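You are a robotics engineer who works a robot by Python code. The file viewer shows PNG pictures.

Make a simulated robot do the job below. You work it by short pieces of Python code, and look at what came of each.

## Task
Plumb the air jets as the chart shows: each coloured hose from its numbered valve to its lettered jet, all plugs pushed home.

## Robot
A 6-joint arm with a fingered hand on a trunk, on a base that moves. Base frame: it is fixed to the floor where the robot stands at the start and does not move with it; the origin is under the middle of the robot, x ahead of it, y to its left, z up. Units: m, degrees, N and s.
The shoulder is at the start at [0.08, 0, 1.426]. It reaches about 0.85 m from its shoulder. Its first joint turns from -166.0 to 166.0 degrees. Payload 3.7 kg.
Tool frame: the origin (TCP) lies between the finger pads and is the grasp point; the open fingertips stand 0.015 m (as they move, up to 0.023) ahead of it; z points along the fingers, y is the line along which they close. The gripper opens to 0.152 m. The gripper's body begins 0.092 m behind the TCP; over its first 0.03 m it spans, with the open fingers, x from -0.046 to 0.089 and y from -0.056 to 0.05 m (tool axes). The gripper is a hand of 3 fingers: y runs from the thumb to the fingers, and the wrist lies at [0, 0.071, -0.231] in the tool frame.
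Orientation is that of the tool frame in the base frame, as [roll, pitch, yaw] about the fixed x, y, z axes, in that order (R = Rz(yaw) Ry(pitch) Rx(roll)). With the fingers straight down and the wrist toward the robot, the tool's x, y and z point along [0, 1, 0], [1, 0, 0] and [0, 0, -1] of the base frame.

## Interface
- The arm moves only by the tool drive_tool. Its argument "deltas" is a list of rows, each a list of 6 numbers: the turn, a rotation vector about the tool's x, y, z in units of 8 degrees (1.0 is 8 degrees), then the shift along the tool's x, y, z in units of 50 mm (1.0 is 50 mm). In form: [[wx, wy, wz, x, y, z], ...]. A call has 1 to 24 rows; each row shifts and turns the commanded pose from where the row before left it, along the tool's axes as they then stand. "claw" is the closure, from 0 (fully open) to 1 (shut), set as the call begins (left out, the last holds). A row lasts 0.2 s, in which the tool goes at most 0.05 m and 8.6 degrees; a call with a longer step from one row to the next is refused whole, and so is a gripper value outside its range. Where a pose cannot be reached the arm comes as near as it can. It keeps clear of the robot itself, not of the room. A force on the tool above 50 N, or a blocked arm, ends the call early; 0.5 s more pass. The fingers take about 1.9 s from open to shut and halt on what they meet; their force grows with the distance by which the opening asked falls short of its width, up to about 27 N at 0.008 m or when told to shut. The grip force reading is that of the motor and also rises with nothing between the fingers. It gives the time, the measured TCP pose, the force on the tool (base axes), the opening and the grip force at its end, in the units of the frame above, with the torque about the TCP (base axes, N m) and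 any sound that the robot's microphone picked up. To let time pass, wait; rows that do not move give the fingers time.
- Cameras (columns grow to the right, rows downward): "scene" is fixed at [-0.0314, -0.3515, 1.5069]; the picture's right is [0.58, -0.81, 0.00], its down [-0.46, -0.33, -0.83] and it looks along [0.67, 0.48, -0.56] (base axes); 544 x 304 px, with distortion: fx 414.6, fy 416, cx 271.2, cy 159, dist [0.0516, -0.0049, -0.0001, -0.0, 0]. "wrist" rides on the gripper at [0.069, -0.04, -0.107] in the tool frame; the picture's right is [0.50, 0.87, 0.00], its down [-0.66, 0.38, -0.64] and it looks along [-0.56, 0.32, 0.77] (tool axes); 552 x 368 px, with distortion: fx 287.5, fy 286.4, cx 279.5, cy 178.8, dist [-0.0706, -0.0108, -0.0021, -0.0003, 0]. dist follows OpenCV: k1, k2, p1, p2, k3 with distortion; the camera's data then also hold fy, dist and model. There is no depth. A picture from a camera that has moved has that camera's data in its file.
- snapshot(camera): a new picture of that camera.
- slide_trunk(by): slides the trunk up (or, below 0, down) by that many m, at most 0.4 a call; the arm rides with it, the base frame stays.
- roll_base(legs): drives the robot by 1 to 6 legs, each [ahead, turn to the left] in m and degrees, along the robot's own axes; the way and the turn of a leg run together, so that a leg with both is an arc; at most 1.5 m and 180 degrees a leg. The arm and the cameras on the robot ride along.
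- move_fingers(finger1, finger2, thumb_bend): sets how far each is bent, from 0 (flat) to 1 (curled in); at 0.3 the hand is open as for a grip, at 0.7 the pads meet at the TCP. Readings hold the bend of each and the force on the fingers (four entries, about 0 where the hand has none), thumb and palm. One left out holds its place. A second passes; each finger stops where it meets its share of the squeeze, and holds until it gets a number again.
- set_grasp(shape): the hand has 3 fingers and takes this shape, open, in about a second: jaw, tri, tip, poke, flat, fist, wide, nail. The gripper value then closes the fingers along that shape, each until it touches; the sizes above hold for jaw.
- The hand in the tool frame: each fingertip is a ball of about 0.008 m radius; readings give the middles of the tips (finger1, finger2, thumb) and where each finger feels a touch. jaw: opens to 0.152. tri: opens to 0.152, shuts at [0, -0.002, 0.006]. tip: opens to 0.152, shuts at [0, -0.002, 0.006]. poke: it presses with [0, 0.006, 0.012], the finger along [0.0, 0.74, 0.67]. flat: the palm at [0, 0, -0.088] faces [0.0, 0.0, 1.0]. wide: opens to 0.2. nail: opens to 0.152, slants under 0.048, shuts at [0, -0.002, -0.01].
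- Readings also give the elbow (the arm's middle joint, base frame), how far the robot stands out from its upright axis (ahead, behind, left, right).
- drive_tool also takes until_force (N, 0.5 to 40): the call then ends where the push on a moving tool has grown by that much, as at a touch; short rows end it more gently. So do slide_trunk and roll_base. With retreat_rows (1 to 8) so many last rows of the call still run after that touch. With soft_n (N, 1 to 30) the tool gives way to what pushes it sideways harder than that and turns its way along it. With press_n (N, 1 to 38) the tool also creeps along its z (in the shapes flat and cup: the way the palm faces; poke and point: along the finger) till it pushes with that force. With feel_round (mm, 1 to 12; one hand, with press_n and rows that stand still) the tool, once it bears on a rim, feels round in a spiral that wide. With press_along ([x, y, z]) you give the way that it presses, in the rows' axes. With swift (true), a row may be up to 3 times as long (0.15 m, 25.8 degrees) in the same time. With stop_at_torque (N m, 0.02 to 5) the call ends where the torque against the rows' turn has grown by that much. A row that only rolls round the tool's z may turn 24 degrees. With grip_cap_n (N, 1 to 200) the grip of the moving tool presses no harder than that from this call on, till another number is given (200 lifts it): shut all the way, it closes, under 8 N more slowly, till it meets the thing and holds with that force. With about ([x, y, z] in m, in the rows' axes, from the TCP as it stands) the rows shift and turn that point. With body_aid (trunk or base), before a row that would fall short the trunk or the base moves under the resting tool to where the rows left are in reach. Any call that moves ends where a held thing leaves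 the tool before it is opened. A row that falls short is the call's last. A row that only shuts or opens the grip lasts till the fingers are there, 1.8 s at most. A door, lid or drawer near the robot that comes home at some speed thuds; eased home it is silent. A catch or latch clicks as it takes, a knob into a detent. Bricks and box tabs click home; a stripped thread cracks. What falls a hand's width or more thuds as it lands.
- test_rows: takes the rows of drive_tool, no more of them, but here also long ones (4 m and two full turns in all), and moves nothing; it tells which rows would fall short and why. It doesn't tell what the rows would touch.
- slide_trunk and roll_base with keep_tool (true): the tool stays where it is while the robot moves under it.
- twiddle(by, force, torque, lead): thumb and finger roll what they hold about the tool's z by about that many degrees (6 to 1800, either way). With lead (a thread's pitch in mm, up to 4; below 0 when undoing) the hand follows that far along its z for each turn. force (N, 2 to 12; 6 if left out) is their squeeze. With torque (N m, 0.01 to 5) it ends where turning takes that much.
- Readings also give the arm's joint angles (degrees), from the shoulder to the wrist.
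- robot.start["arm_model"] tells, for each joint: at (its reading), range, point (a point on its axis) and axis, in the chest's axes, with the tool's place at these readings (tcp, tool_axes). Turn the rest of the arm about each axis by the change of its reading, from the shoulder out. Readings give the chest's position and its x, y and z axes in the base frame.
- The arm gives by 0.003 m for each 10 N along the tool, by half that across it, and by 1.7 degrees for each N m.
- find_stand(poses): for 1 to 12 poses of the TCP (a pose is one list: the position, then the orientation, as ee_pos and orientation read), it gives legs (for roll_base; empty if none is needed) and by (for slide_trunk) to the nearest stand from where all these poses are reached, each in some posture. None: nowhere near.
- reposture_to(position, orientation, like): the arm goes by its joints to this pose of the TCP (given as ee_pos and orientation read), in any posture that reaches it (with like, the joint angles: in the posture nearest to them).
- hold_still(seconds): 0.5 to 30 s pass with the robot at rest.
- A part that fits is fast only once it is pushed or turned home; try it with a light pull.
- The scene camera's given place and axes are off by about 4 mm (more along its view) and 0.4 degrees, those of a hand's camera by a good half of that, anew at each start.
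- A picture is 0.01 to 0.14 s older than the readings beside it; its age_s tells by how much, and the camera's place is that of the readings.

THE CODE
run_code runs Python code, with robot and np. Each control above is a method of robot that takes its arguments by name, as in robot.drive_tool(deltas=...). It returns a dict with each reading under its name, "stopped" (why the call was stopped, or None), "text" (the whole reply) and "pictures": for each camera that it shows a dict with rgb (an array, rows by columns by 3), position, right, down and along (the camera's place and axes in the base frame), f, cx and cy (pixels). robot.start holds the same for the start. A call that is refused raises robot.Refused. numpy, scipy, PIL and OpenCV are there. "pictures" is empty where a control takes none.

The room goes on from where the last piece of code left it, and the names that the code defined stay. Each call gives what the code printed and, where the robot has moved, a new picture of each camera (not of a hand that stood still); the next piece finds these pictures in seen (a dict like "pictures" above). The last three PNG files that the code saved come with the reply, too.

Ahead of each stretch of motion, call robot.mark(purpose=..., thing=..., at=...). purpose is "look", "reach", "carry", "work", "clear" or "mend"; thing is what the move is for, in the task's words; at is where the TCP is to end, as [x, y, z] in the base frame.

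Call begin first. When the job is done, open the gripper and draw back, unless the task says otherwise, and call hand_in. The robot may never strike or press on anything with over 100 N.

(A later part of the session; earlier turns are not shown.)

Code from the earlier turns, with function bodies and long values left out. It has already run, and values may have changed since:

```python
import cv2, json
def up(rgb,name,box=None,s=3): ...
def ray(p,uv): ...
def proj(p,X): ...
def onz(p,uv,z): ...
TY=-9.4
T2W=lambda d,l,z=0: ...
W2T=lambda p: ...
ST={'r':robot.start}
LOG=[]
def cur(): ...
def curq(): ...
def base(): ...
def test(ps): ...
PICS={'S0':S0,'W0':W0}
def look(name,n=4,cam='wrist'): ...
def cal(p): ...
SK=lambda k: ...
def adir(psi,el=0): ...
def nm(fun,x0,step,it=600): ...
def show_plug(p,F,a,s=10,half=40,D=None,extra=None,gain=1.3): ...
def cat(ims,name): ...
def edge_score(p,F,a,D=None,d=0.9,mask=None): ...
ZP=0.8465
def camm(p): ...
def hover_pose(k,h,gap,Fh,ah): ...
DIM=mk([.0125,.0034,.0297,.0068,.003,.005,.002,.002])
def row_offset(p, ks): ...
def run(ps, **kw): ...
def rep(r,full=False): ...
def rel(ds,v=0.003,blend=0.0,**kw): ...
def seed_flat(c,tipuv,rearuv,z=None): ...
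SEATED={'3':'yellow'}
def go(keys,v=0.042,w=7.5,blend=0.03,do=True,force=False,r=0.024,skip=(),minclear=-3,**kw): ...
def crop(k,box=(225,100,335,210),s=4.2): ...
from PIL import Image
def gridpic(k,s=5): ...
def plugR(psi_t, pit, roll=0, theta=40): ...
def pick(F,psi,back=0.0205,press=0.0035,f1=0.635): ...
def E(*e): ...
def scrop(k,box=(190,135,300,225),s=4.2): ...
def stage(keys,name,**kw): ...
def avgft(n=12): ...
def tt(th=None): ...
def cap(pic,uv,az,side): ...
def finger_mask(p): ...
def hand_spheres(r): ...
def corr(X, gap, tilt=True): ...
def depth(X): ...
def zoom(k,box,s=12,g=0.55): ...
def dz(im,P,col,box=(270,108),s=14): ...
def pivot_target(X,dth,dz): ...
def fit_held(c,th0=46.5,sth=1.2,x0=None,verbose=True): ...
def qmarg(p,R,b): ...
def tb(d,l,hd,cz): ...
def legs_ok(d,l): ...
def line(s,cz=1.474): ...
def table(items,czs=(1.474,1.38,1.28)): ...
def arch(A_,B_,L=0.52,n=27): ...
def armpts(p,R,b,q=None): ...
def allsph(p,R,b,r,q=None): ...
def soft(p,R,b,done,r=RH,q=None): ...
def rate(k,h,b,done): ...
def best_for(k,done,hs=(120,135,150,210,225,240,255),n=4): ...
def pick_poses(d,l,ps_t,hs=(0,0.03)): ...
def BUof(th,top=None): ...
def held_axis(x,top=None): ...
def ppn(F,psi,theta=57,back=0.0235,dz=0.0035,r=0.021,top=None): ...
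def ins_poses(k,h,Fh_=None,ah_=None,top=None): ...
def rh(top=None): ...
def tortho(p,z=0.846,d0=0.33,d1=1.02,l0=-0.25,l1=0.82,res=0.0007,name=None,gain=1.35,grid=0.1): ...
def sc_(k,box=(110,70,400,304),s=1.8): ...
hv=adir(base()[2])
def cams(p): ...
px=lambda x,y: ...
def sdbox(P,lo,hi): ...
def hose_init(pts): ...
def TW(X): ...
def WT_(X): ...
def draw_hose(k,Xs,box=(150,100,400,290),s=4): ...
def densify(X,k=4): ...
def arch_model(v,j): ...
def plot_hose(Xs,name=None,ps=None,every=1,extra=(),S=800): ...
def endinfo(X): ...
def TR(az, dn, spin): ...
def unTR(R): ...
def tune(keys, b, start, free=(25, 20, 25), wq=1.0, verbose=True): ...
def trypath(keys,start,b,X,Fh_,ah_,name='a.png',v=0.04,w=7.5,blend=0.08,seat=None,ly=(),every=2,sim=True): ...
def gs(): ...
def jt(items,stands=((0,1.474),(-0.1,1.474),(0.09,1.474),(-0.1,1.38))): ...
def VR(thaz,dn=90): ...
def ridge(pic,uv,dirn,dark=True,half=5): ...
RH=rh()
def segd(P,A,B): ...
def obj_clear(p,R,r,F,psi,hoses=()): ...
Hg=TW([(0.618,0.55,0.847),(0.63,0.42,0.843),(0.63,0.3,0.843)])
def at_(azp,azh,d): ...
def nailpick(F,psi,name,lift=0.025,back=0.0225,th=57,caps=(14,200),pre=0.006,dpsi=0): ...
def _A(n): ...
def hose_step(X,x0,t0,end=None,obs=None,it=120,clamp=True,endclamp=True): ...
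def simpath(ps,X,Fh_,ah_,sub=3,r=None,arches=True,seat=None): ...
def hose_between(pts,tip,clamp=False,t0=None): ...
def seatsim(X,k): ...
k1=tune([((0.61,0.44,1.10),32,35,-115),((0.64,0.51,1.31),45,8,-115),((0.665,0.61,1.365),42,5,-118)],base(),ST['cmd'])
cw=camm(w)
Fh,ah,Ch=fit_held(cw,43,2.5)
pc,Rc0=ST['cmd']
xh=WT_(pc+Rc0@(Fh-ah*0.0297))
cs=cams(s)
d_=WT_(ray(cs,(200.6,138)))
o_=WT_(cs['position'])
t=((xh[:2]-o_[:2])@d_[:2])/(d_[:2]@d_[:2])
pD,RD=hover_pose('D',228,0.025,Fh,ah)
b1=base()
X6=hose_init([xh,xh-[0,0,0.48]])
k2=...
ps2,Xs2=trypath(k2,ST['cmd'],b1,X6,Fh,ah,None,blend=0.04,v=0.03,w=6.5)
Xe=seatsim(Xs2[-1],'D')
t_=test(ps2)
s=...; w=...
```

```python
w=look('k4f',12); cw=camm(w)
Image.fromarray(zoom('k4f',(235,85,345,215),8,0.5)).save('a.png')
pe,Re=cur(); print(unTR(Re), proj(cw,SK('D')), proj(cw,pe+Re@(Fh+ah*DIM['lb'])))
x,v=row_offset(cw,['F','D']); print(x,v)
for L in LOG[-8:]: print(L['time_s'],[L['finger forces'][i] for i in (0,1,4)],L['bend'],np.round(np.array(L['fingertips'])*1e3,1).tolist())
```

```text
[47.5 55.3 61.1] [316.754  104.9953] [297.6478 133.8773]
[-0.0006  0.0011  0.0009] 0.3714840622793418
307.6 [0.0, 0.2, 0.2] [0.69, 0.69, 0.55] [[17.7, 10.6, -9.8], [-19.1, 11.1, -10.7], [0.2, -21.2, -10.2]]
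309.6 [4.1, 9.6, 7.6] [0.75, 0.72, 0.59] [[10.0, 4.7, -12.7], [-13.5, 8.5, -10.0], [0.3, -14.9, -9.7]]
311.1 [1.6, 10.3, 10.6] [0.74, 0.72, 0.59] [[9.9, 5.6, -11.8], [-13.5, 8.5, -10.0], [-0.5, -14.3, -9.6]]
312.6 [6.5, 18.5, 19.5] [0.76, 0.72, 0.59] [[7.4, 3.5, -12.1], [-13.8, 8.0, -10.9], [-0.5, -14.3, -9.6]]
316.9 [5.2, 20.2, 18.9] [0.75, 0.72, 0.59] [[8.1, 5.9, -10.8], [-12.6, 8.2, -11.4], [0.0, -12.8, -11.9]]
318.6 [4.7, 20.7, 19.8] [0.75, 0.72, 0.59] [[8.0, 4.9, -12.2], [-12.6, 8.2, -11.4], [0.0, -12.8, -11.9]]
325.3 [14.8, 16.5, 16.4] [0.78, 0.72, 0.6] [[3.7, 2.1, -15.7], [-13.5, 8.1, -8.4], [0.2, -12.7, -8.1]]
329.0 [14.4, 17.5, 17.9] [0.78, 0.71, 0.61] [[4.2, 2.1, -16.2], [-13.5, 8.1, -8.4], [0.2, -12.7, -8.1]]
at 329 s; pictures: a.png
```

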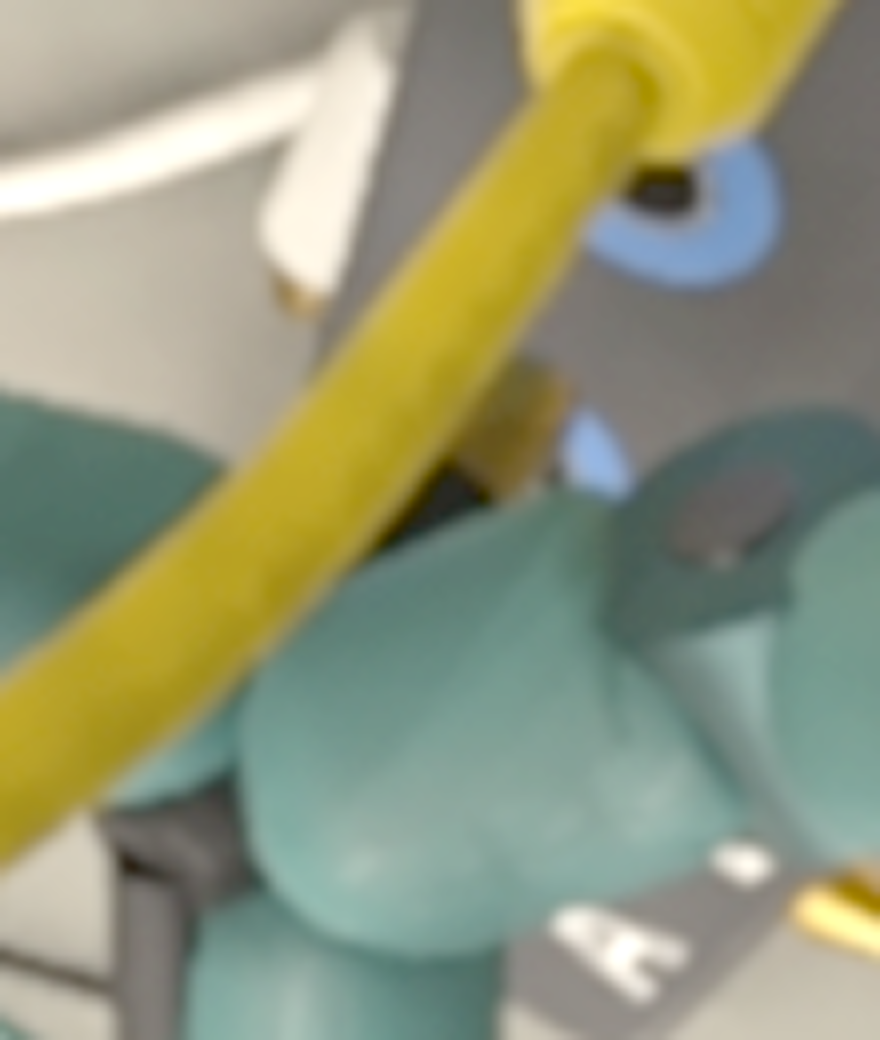

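```python
def lowmid(top=None,n=2):
    top=top or ST['top']; ii={'f1':(1,2),'th':(0,1),'f2':(0,2)}[top]; o=[]
    ref=np.array(LOG[-1]['fingertips'])
    for L in LOG[::-1][:n+2]:
        if 'touch' in L and all(L['touch'][i] for i in ii) and np.abs(np.array(L['fingertips'])-ref)[list(ii)].max()<0.0012: o.append(np.mean([L['touch'][i] for i in ii],0))
    return np.mean(o,0)
def hose_mask(c,pts,wd):
    m=np.ascontiguousarray(c['mask'].astype(np.float32)); cv2.polylines(m,[np.array(pts,np.int32)],False,0,wd); c['mask']=m.astype(c['mask'].dtype); return c
def fit2(c,C0=None,th0=44,sth=6,verbose=True,top=None,sn=3):
    pe,Re=c['ee']; C0=lowmid(top) if C0 is None else C0
    def ax(x):
        B=BUof(x[1],top); a_=B[0]*np.cos(np.radians(x[2]))+B[1]*np.sin(np.radians(x[2])); C_=C0+B[1]*x[3]+B[2]*x[4]; return C_+a_*x[0],a_,C_
    def fun(x):
        F_,a_,_=ax(x); return -edge_score(c,pe+Re@F_,Re@a_)+0.01*(((x[1]-th0)/sth)**2+(x[2]/sn)**2+(x[3]/0.0008)**2+(x[4]/0.001)**2+((x[0]-0.021)/0.004)**2)
    best=sorted((nm(fun,np.array([b_,t_,0,0,0]),np.array([0.001,2.0,2.0,0.0005,0.0005]),150) for b_ in (0.018,0.021,0.024) for t_ in (th0-6,th0,th0+6)),key=lambda t:t[1])
    x,v=nm(fun,best[0][0],np.array([0.0004,1,1.0,0.0003,0.0003]),300); F_,a_,C_=ax(x)
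    if verbose: print('back %.1f theta %.1f ntilt %.1f seat %.1f %.1f sc %.2f tip'%(x[0]*1e3,x[1],x[2],x[3]*1e3,x[4]*1e3,-v),np.round((F_+a_*DIM['lb'])*1e3,1))
    return F_,a_,C_
cw=hose_mask(camm(w),[(313,92),(292,128),(270,157),(245,178),(200,203)],17)
print(lowmid())
Fh,ah,Ch=fit2(cw); _=fit_held(cw,44,3)
cat([show_plug(cw,pe+Re@Fh,Re@ah,s=8,half=50,gain=2.2)],'a.png')
for k,C0 in (('k4c',np.array([-0.0078,-0.0041,-0.0049])),('k4e',np.array([-0.0074,-0.0037,-0.007]))): fit2(camm(PICS[k]),C0)
X=SK('D')+x; depth(X)
```

```text
[-0.0076 -0.003  -0.0043]
back 22.7 theta 40.1 ntilt -1.7 seat -0.0 -0.2 sc 1.55 tip [11.4  9.1 22.8]
back 24.0 theta 38.5 ntilt -2.7 seat -0.0 -0.9 sc 1.50 tip [11.8  8.8 22.1]
back 22.1 theta 42.4 ntilt -1.4 seat -1.0 0.7 sc 1.63 tip [11.9  9.4 20.1]
back 23.0 theta 33.0 ntilt 0.1 seat -1.2 1.1 sc 1.66 tip [ 9.6  7.4 22.2]
tip rel [-0.9 -1.  20.8]
at 329 s; pictures: a.png
```

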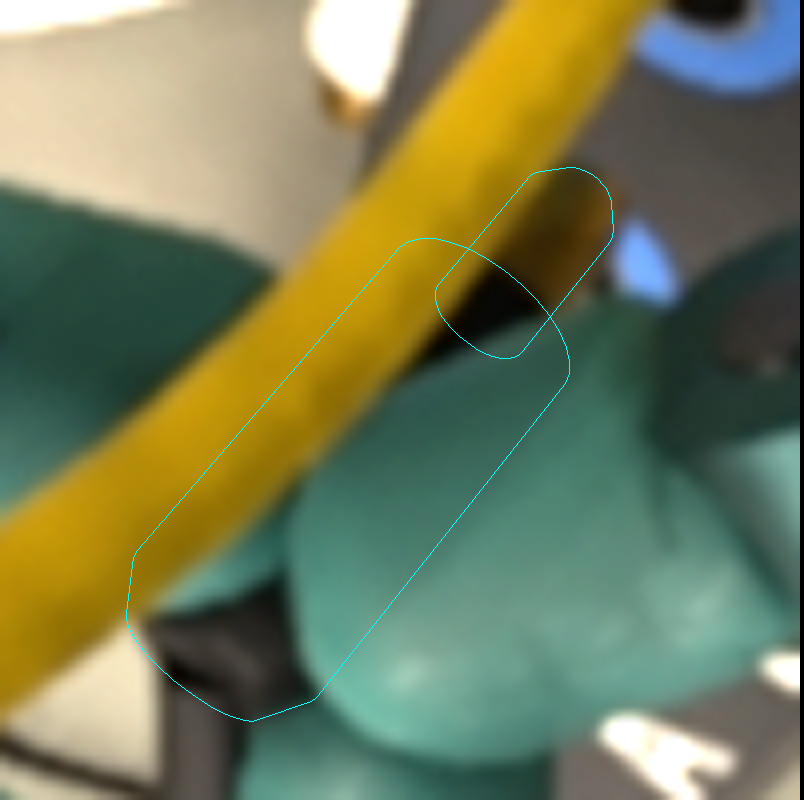

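```python
robot.mark(purpose='work',thing='black hose, push plug into jet D',at=[float(x) for x in corr(X,-0.0125,False)[0]])
p1,R1=corr(X,0.004,False); p2,_=corr(X,-0.007,False)
go([(p1,R1)],v=0.008,r=RH,minclear=-6); depth(X)
go([(p2,R1)],v=0.002,r=RH,minclear=-12,until_force=5); gs(); depth(X)
w=look('k4g',6); Image.fromarray(zoom('k4g',(235,85,345,215),7,0.5)).save('a.png')
```

```text
rows 4 margin 28 maxstep 1 minJ6 51 end [ 86. -14.  99.  59. -51. 141.] | every row is in reach | {'jets': (20, 'f1'), 'plugs': (9, 'f1')}
t 330.2 pos [0.5114, 0.0458, 0.9081] ori [-161.4, 29.9, -107.9] F [-0.2, 1.3, 0.4] ff [14.2, 17.5, 18.0, 0.1] chz 1.4745 stop  []
tip rel [0.3 0.4 4.8]
rows 7 margin 31 maxstep 0 minJ6 50 end [ 86. -13.  96.  61. -50. 138.] | every row is in reach | {'jets': (9, 'f1'), 'plugs': (8, 'f1')}
t 332.1 pos [0.5127, 0.046, 0.8995] ori [-161.2, 29.9, -107.7] F [2.0, 0.4, 3.9] ff [0.0, 29.4, 30.6, 0.0] chz 1.4745 stop  []
[0.0, 29.4, 30.6] [[-8.3, -5.4, -25.3], [-13.5, 8.1, -8.4], [-0.7, -11.8, -7.6]] [[0.0, 0.0, 0.0], [-11.2, 1.7, -3.7], [-3.6, -8.0, -4.0]]
tip rel [ 1.7  0.6 -3.8]
at 332 s; pictures: scene, wrist, a.png
```

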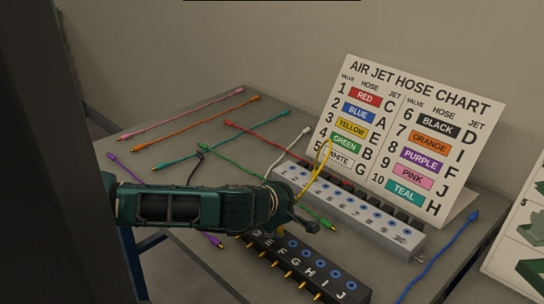

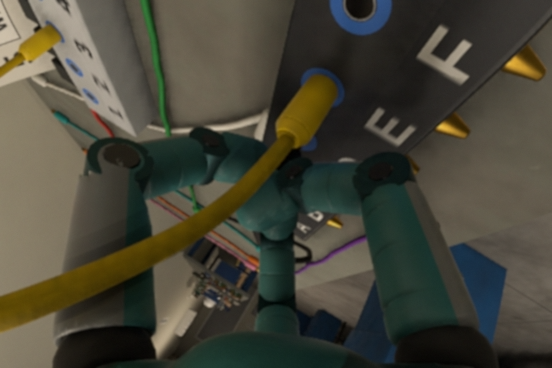

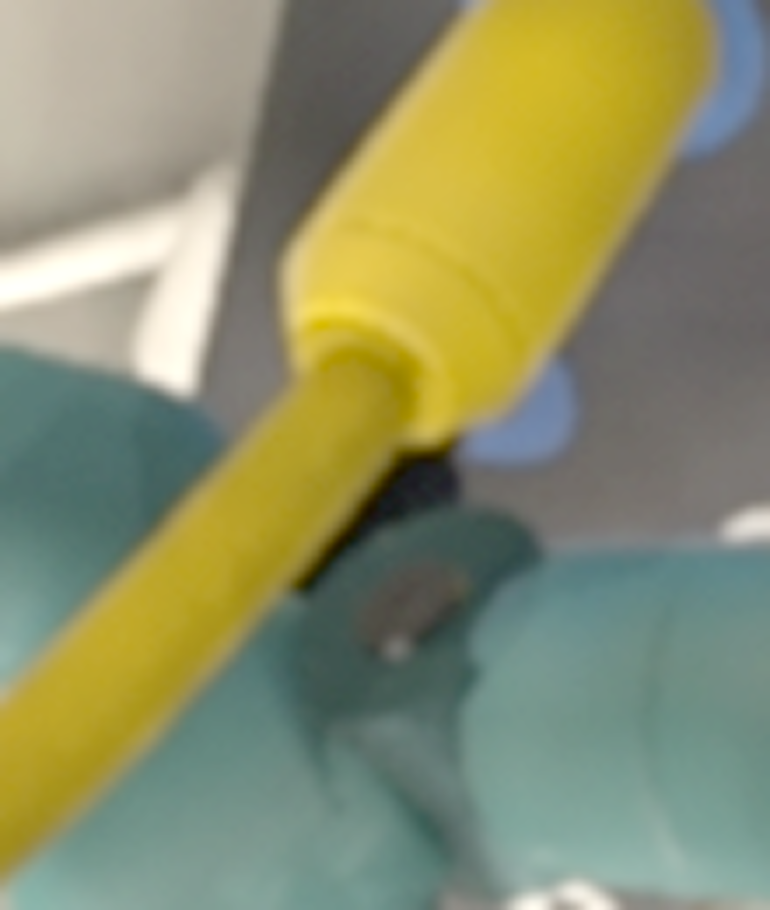

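```python
w=look('k4g',16); cw=camm(w); pe,Re=cur()
circ=lambda X,r:[X+r*np.array([np.cos(t),np.sin(t),0]) for t in np.linspace(0,2*np.pi,25)]
x,v=row_offset(cw,['F','E']); print(x,v)
im=show_plug(cw,pe+Re@Fh,Re@ah,s=12,half=35,gain=2.5,extra=[circ(X,0.0095),circ(X,0.0048)])
c_=proj(cw,pe+Re@Fh-Re@ah*0.008); im2=zoom('k4g',(int(c_[0]-35),int(c_[1]-35),int(c_[0]-35)+70,int(c_[1]-35)+70),12,0.4)
cat([im,im2],'a.png'); print(ST['r']['wrist_torque'],ST['r']['force'],ST['cmd'][0]-pe)
s=look('s212',8,'scene'); Image.fromarray(zoom('s212',(240,200,310,260),12,0.55)).save('b.png')
```

```text
[ 0.0012  0.0055 -0.0053] 0.6666984943964054
[0.01, -0.04, 0.01] [2.0, 0.4, 3.9] [-0.0013 -0.0002 -0.0023]
at 332 s; pictures: a.png, b.png
```

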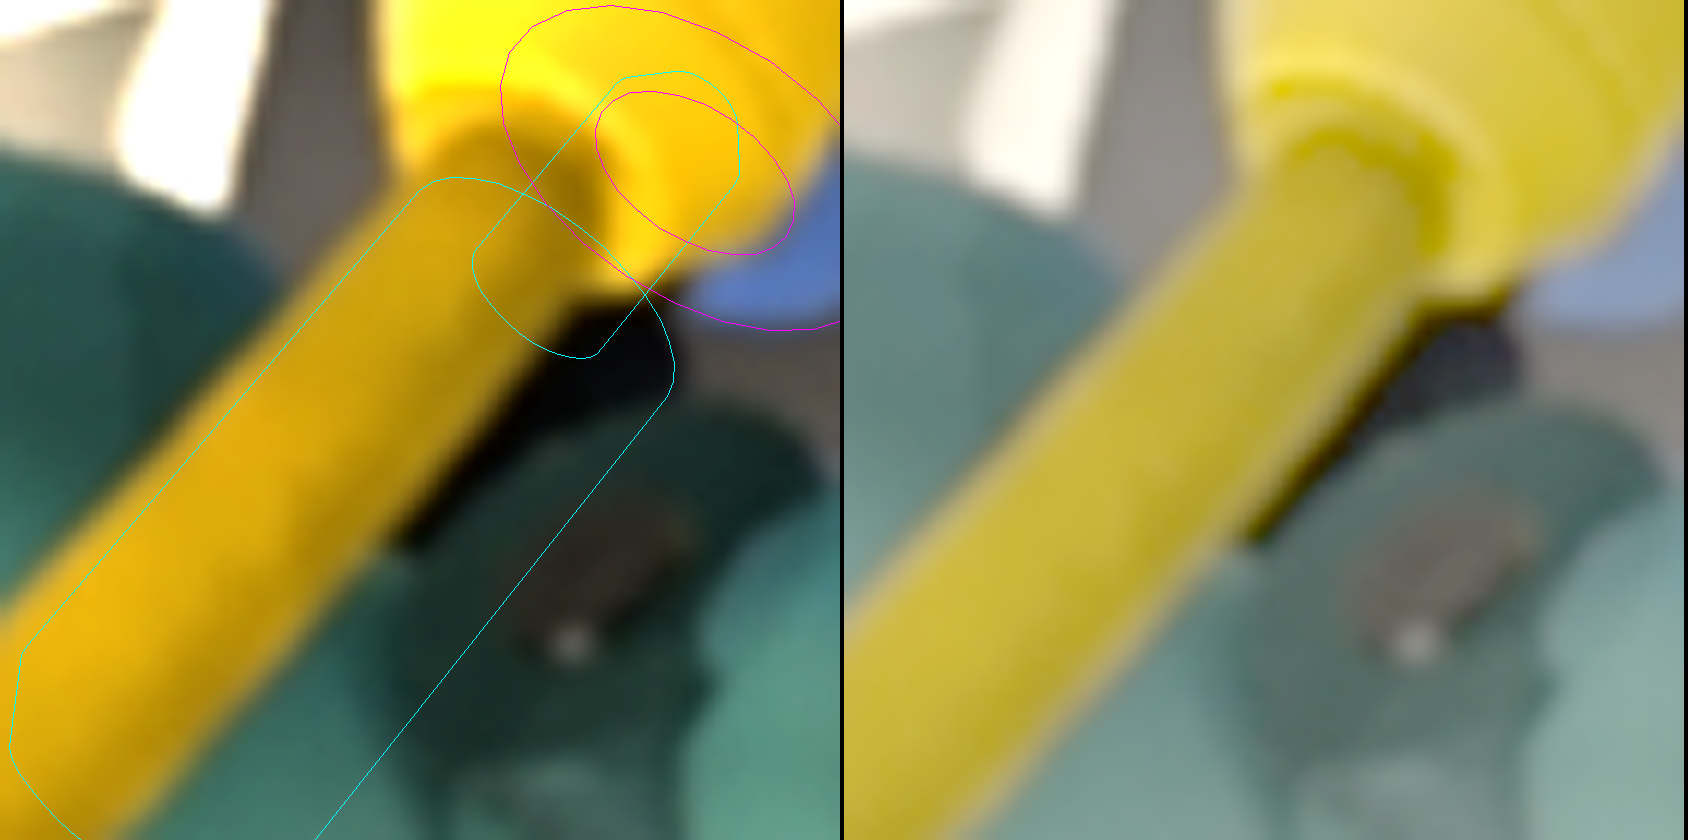

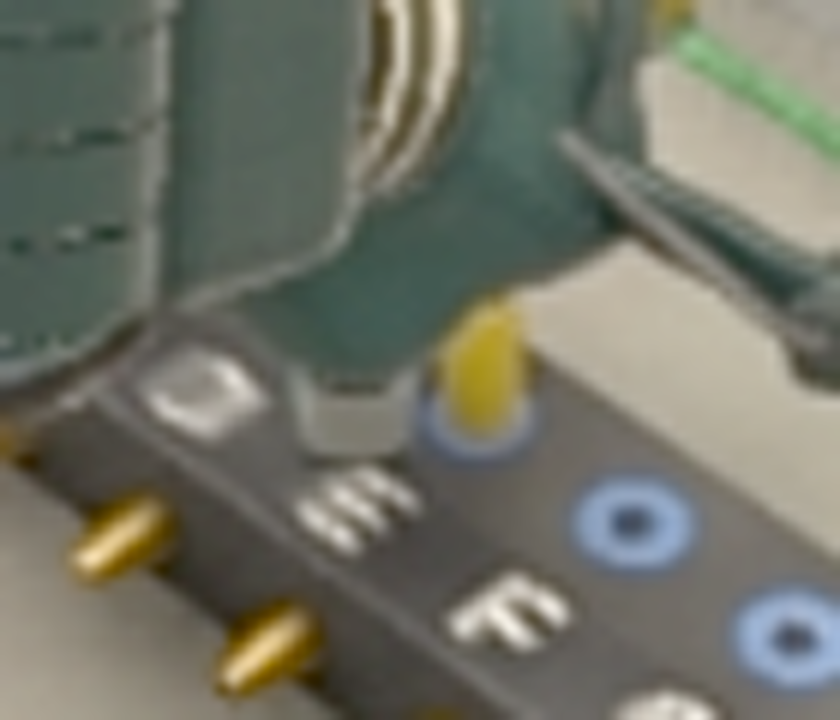

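```python
pe,Re=cur(); pc,Rc0=ST['cmd']; Cw=pe+Re@Ch; X2=X+[0.0012,0.0004,0]; d=np.r_[X2[:2]-Cw[:2],0]; print(np.round(d*1e3,1))
tgt=pe+d; tgt[2]=pc[2]
rel([tgt-pc+[0,0,-0.001]],v=0.002); gs(); print('C',np.round((cur()[0]+cur()[1]@Ch-X2)*1e3,1))
rel([(0,0,-0.013)],v=0.002,until_force=20); gs(); print('C',np.round((cur()[0]+cur()[1]@Ch-X2)*1e3,1))
w=look('k4h',6); Image.fromarray(zoom('k4h',(235,85,345,215),7,0.5)).save('a.png')
```

```text
[-3.8 -1.1  0. ]
t 332.9 pos [0.5115, 0.0447, 0.8975] ori [-161.3, 30.2, -107.9] F [2.1, 0.2, 3.3] ff [0.0, 31.8, 33.3, 0.0] chz 1.4758 stop  []
[0.0, 31.8, 33.3] [[-10.6, -6.5, -23.7], [-12.9, 8.4, -6.7], [-0.7, -11.8, -7.6]] [[0.0, 0.0, 0.0], [-10.9, 2.0, -4.3], [-3.8, -7.3, -2.7]]
C [ 2.6 -0.2 29.2]
t 334.6 pos [0.5117, 0.046, 0.8893] ori [-161.0, 30.4, -107.8] F [2.2, 1.4, 12.4] ff [0.1, 34.5, 33.9, 0.0] chz 1.476 stop  ['heard: snap']
[0.1, 34.5, 33.9] [[-10.6, -6.5, -23.7], [-13.2, 8.5, -7.7], [-0.7, -11.8, -7.6]] [[0.0, 0.0, 0.0], [-10.7, 1.4, -4.8], [-4.0, -8.0, -5.7]]
C [ 2.8  1.1 21.1]
at 335 s; pictures: scene, wrist, a.png
```

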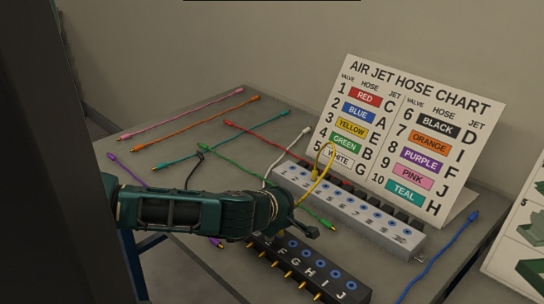

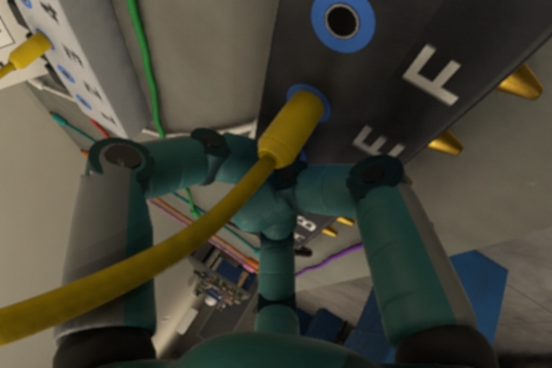

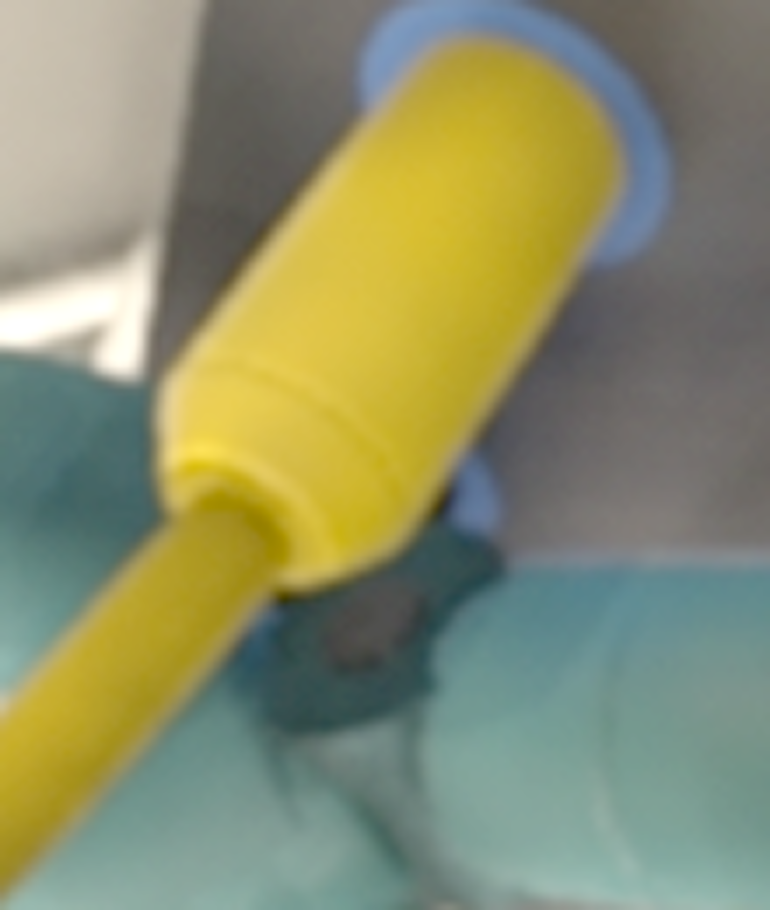

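```python
SEATED['D']='black'
def release(h,k,out=0.06,upz=0.05,az=None):
    pe,Re=cur(); pc,Rc0=ST['cmd']; base_=pe+[0,0,0.0015]; d=adir(h+TY); d2=adir((az if az is not None else h)+TY)
    robot.mark(purpose='clear',thing='%s hose, plug in %s'%(SEATED[k],k),at=[float(x) for x in base_+d*0.025+d2*(out-0.025)+[0,0,upz]])
    run([(pc,Rc0),((pc+base_)/2,Rc0),(base_,Rc0)]); 
    run([(base_+[0,0,0.0012*i],Rc0) for i in range(5)],claw=0.81); gs()
    return go([(base_+d*0.025+[0,0,0.014],Rc0),(base_+d*0.025+d2*(out-0.025)+[0,0,upz],Rc0)],v=0.015,r=0.023,skip=(k,),blend=0.01,minclear=-6,until_force=6)
release(222,'D',out=0.085,upz=0.07,az=195)
s=look('s213',4,'scene'); w=look('k4i',4)
up(s['rgb'],'a.png',(130,100,370,300),4.5); up(w['rgb'],'b.png',None,2)
```

```text
t 335.3 pos [0.5127, 0.0447, 0.889] ori [-161.7, 30.0, -108.0] F [-2.0, -3.1, -3.7] ff [0.1, 34.2, 35.0, 0.0] chz 1.4744 stop  []
t 336.6 pos [0.5124, 0.0459, 0.8961] ori [-161.7, 30.0, -108.0] F [0.4, 1.1, 3.5] ff [4.2, 0.0, 0.1, 0.1] chz 1.4749 stop  []
[4.2, 0.0, 0.1] [[19.2, 10.9, -10.4], [-22.2, 12.9, -11.3], [-0.5, -26.6, -9.4]] [[42.5, 24.5, -9.2], [0.0, 0.0, 0.0], [0.0, 0.0, 0.0]]
rows 9 margin 33 maxstep 4 minJ6 50 end [109. -19. 114.  61. -76. 138.] | every row is in reach | {'table': (37, 'f1'), 'jets': (1, 'f1'), 'plugs': (6, 'th')}
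t 341.3 pos [0.4308, 0.0278, 0.9621] ori [-161.5, 30.2, -108.0] F [0.3, 0.1, 0.5] ff [0.0, 0.1, 0.0, 0.1] chz 1.4749 stop  []
at 341 s; pictures: scene, wrist, a.png, b.png
```

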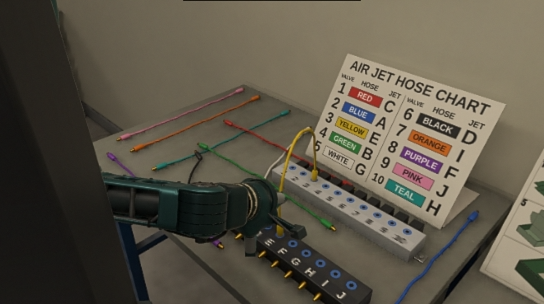

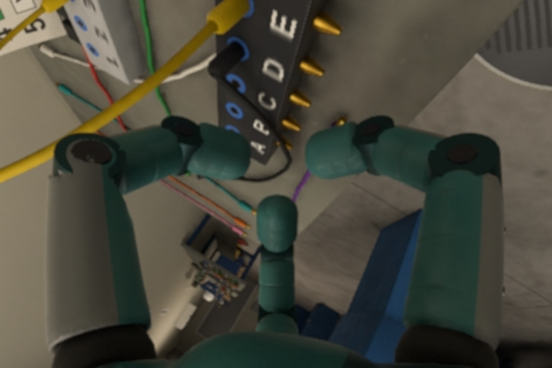

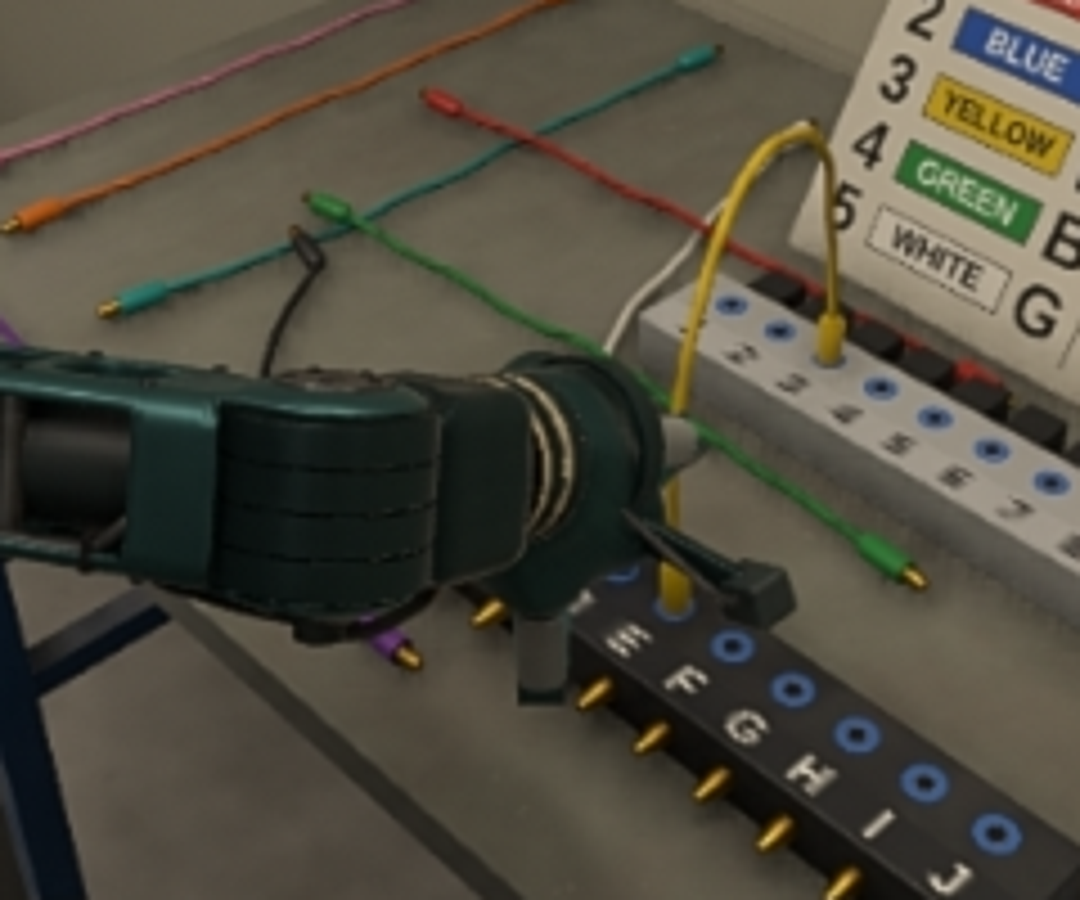

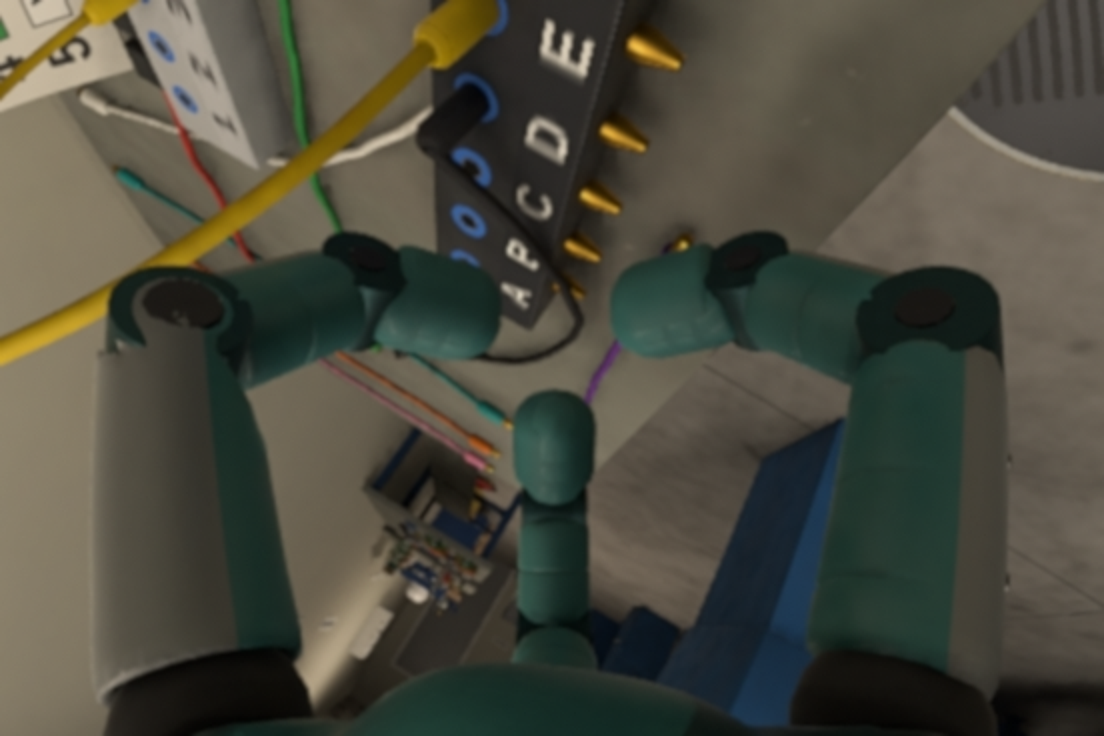

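```python
w=look('k4i',12); s=look('s213',10,'scene')
cat([zoom('k4i',(190,0,320,130),6,0.5),zoom('s213',(180,135,225,180),17,0.6)],'a.png')
cs=cams(s); F,psi,sc=seed_flat(cs,(195,150.5),(201,158.5)); print(W2T(F),psi-TY,sc)
cw=camm(w); cat([show_plug(cs,F,adir(psi),s=16,half=18),show_plug(cw,SK('D'),np.array([0,0,-1.]),s=8,half=36,gain=2)],'b.png')
print([np.round(W2T(onz(cs,uv,0.844)),3) for uv in [(195,166),(191,175),(189,182)]])
```

```text
[0.5848 0.5132 0.8465] 75.0873744209922 1.3851951360068235
[array([0.544, 0.464, 0.844]), array([0.512, 0.437, 0.844]), array([0.49 , 0.416, 0.844])]
at 341 s; pictures: a.png, b.png
```

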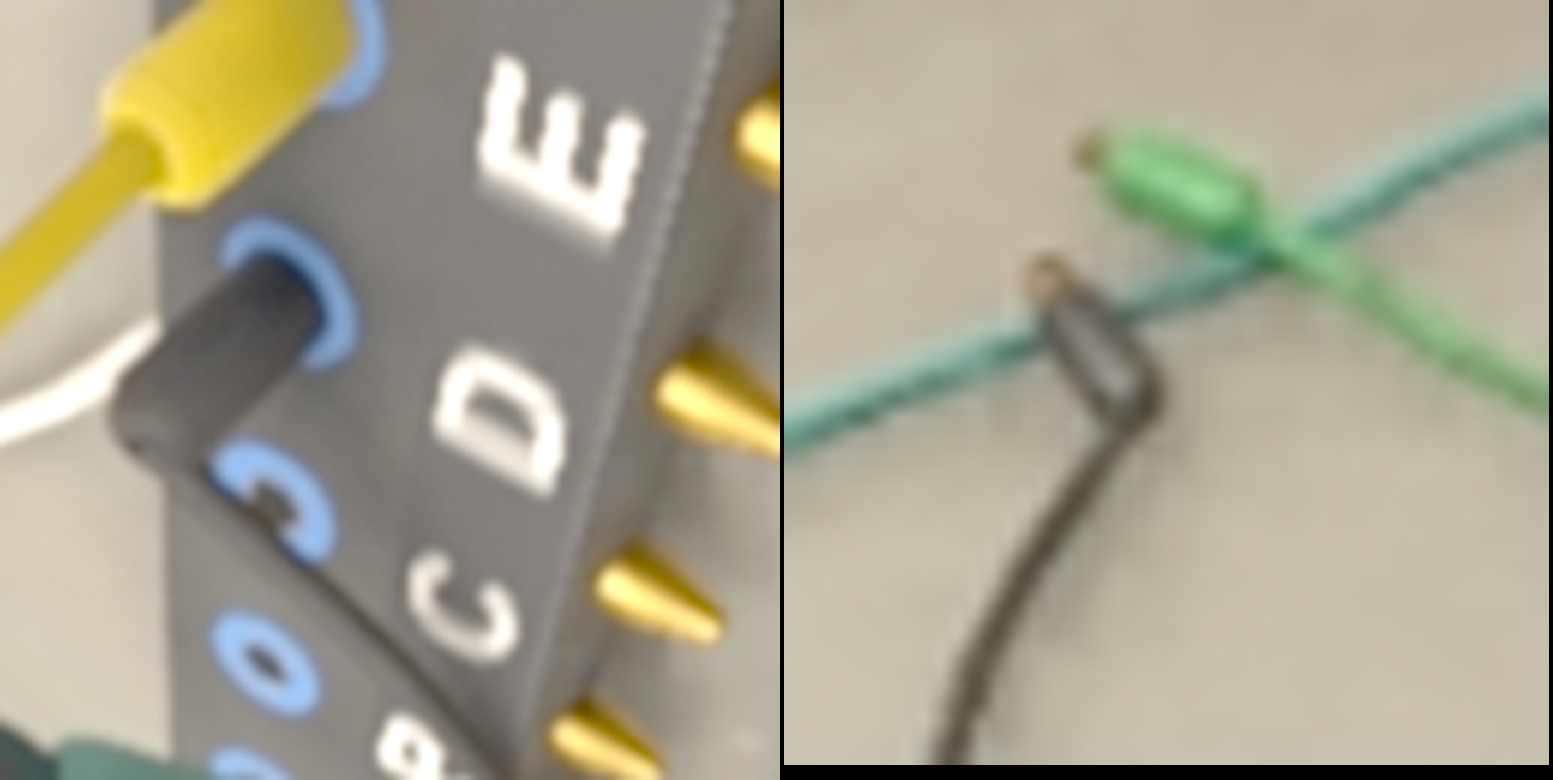

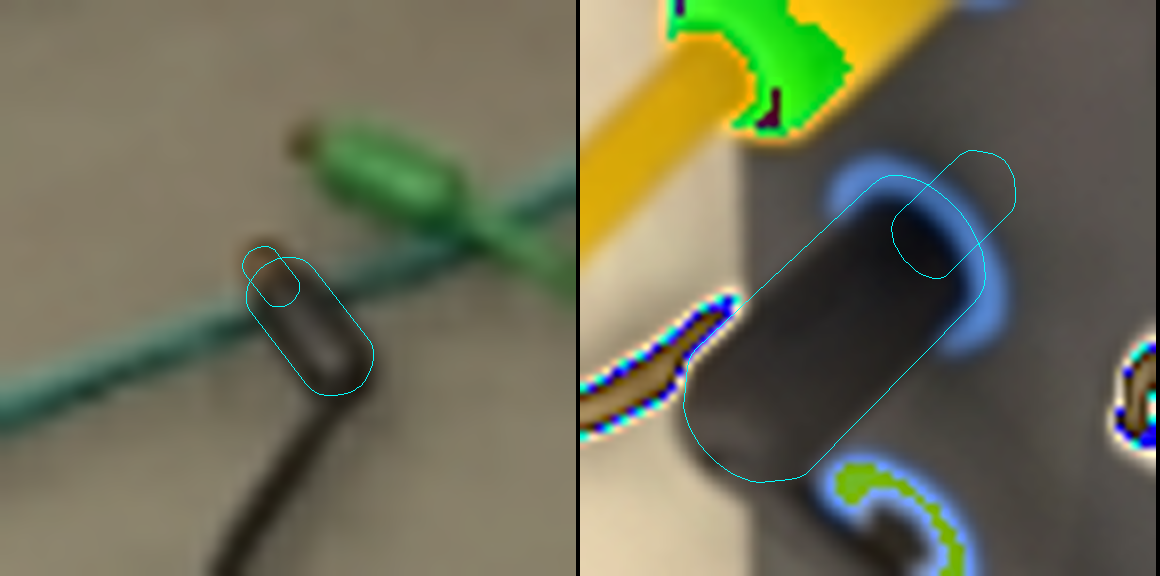

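```python
Fl,psil=F,psi
jt([('pk60',pick_poses(0.590,0.509,60)),('pk70',pick_poses(0.587,0.512,70)),('6 225',ins_poses('6',225)),('6 210',ins_poses('6',210)),('6 240',ins_poses('6',240)),('grnL',pick_poses(0.618,0.548,95)),('grnL80',pick_poses(0.618,0.548,80))],((-0.1,1.474),(-0.03,1.474),(0,1.474),(0.05,1.474)))
print(np.round(curq()),W2T(np.r_[base()[:2],0]))
```

```text
pk60          -99   20   32   39   33  -86    9    |  18   23   16   67   32  -97   12    |  15   25   11   74   32 -100   12    |  11   29    3   85   31 -104   10    
pk70          -99   20   42   19   30  -82   -4    |  15   24   20   61   29 -100    2    |  11   26   15   69   29 -104    2    |   7   29    6   81   28 -108    0    
6 225          23   80   26   38   93  -41  112    |  19   90   24   42   87  -50  114    |  17   94   24   42   86  -54  113    |  13  101   26   38   84  -60  111    
6 210          -6   75   15   56   89  -22  125    |  11   86   13   60   85  -33  126    |  17   91   13   60   84  -37  125    |  16   99   14   59   83  -45  123    
6 240         -99                                  | -99                                  | -99                                  | -99                                  
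grnL          -99                                  | -99                                  | -99                                  |   7   25   26   52   18 -108  -24    
grnL80        -99                                  | -99   21   41   21   26  -88  -13    |  12   23   29   45   26  -99   -9    |   8   26   18   64   25 -107   -8    
[109. -19. 114.  60. -76. 138.] [0.1259 0.1294 0.    ]
at 341 s; pictures: none, as the robot has not moved
```

```python
p,R=ppn(T2W(0.590,0.509,ZP),60+TY,57,back=0.021)
robot.mark(purpose='reach',thing='black hose, loose plug',at=[float(x) for x in p])
pA=p+[0,0,0.04]-hv*0.09
keys=[(T2W(0.425,0.21,0.975),None),(T2W(0.47,0.35,0.94),None),(pA,R)]
ps,_=trypath(keys,ST['cmd'],base(),None,None,None,sim=False,blend=0.05); t_=test(ps); print(t_[:200])
if t_.startswith('every'):
    run(ps,claw=0.832)
    rep(robot.roll_base(legs=[[0.09,0]])); ST['cmd']=cur(); print(base())
    w=look('k5a',6); up(w['rgb'],'a.png',None,2)
    tortho(cal(w),0.8465,0.50,0.68,0.40,0.62,0.0003,'b.png',1.8,0.05);
```

```text
rows 28 margin 15 maxstep 9 minJ6 76 end [  24.   13.   73.   32. -100.   13.]
marg [25, 24, 23, 22, 20, 19, 17, 15, 13, 11, 9, 8, 6, 5, 4, 3, 3, 3, 3, 4, 5, 6, 8, 11, 14, 17, 16, 15, 14]
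soft [-43, -40, -33, -35, -45, -59, -52, -50, -53, -62, -73, -77, -85, -95, -100, -100, -100, -100, -100, -100, -100, -100, -100, -100, -100, -100, -100, -100, -100]
{}
every row is in reach
fingertips at the last pose, as now bent (base frame): [[0.596, 0.356, 0.909], [0.593, 0.322, 0.889], [0.563, 0.346, 0.89]]
t 344.5 pos [0.4738, 0.1761, 0.9639] ori [-170.9, -18.4, -19.8] F [-1.0, -0.3, 0.2] ff [0.0, 0.1, 0.1, 0.0] chz 1.4749 stop  []
t 347.8 pos [0.589, 0.3463, 0.8887] ori [161.8, -28.3, 85.1] F [-0.3, -0.1, 0.6] ff [0.1, 0.0, 0.1, 0.1] chz 1.4749 stop  []
t 349.5 pos [0.6626, 0.3998, 0.8871] ori [161.8, -28.2, 85.1] F [-1.0, 0.3, -0.8] ff [0.1, 0.0, 0.0, 0.0] chz 1.4756 stop  []
(0.2198, 0.1619, np.float64(36.57882012528698), 1.4756)
at 350 s; pictures: scene, wrist, a.png, b.png
```

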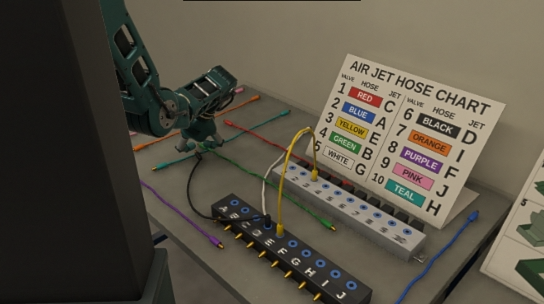

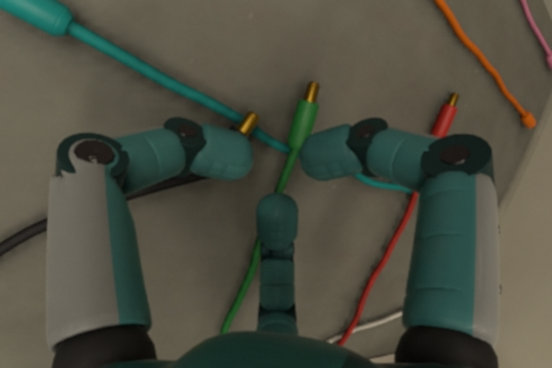

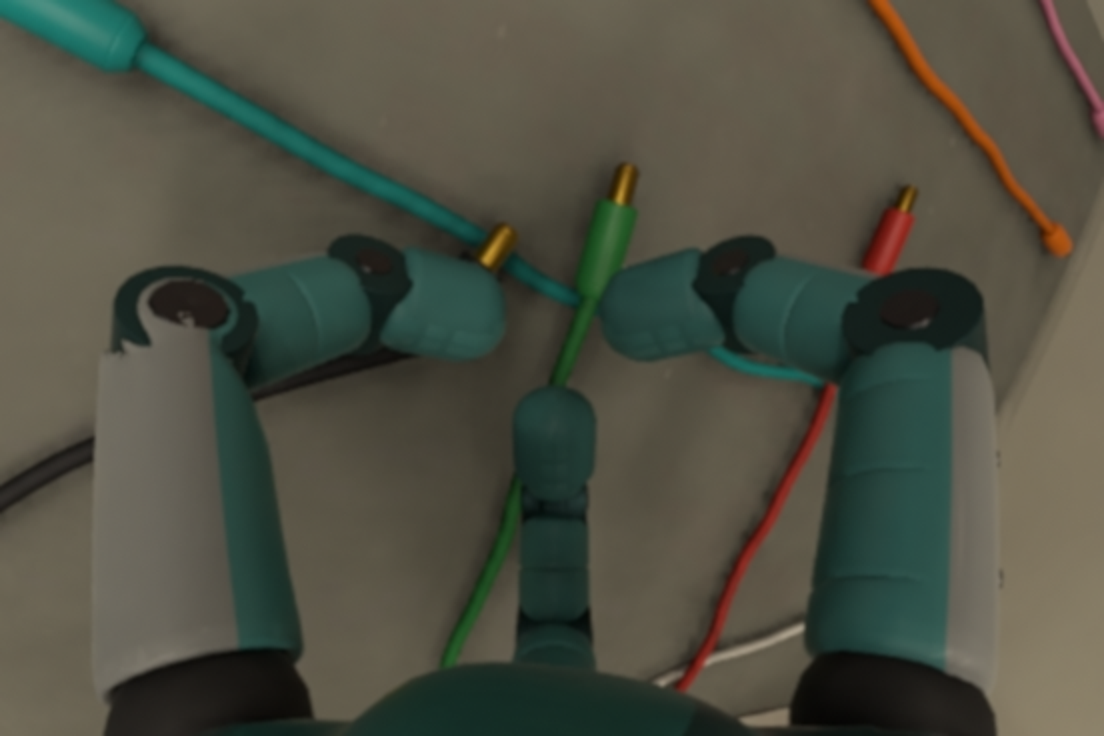

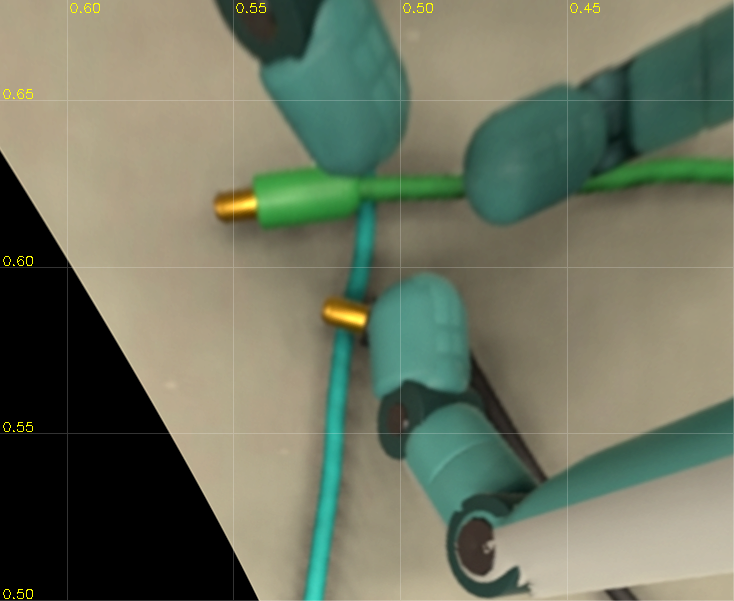

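```python
F=T2W(0.584,0.510,ZP); psi=75+TY
p,R=ppn(F-adir(psi)*0.021+adir(psi-14)*0.021,psi-14,57,back=0.021)
go([(p+[0,0,0.013],R)],v=0.012,r=0.021)
w=look('k5b',6); cw=camm(w); cs=cams(PICS['s213'])
def fit3(cams_,F,psi,el=0,zrear=None,wts=None):
    # the rear rests on the table, the nose may be raised
    wts=wts or [1]*len(cams_)
    def pose(x): a=adir(x[2],x[3]); J=np.array([x[0],x[1],zrear or ZP]); return J+a*0.0297,a
    fun=lambda x:-sum(w_*edge_score(c,*pose(x)) for c,w_ in zip(cams_,wts))+0.01*((x[3]-el)/6)**2
    J=F-adir(psi)*0.0297
    x,v=min((nm(fun,[J[0]+dx,J[1]+dy,psi,el],[.0015,.0015,4,3],250) for dx,dy in((0,0),(.002,0),(-.002,0),(0,.002),(0,-.002))),key=lambda t:t[1])
    return pose(x)[0],x[2],x[3],-v
F,psi,el,sc=fit3([cw,camm(PICS['k5a'])],F,psi,4); print(W2T(F),psi-TY,el,sc)
cat([show_plug(cw,F,adir(psi,el),s=6,half=50),show_plug(camm(PICS['k5a']),F,adir(psi,el),s=6,half=50)],'a.png')
Hb=np.array([F-adir(psi)*0.0297,T2W(0.544,0.464,0.844),T2W(0.512,0.437,0.844)]); Ht=TW([(0.62,0.509,0.8425),(0.585,0.515,0.8425),(0.5,0.526,0.8425)])
for dp in (-10,-15,-20):
    p,R=ppn(F*[1,1,0]+[0,0,ZP]-adir(psi)*0.021+adir(psi+dp)*0.021,psi+dp,57,back=0.021); print(dp,obj_clear(p,R,0.021,F,psi,[Hb,Ht,Hg]))
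```

```text
rows 4 margin 16 maxstep 3 minJ6 95 end [ 25.  14.  65.  32. -95.   9.] | every row is in reach | {'table': (13, 'f2')}
t 350.8 pos [0.6579, 0.3964, 0.862] ori [161.9, -28.1, 86.0] F [0.3, 0.0, -0.7] ff [0.0, 0.0, 0.0, 0.0] chz 1.4752 stop  []
[0.5827 0.5103 0.8489] 74.15805754006783 4.640304494765386 3.587854328122211
-10 {'plug': (np.float64(1.8), 'f2'), 'h0': (np.float64(5.7), 'f2'), 'h1': (np.float64(12.0), 'th'), 'h2': (np.float64(10.2), 'f2')}
-15 {'plug': (np.float64(1.5), 'f2'), 'h0': (np.float64(5.0), 'f2'), 'h1': (np.float64(10.5), 'th'), 'h2': (np.float64(13.1), 'f2')}
-20 {'plug': (np.float64(1.1), 'f2'), 'h0': (np.float64(4.2), 'f2'), 'h1': (np.float64(9.0), 'th'), 'h2': (np.float64(16.1), 'f2')}
at 351 s; pictures: scene, wrist, a.png
```

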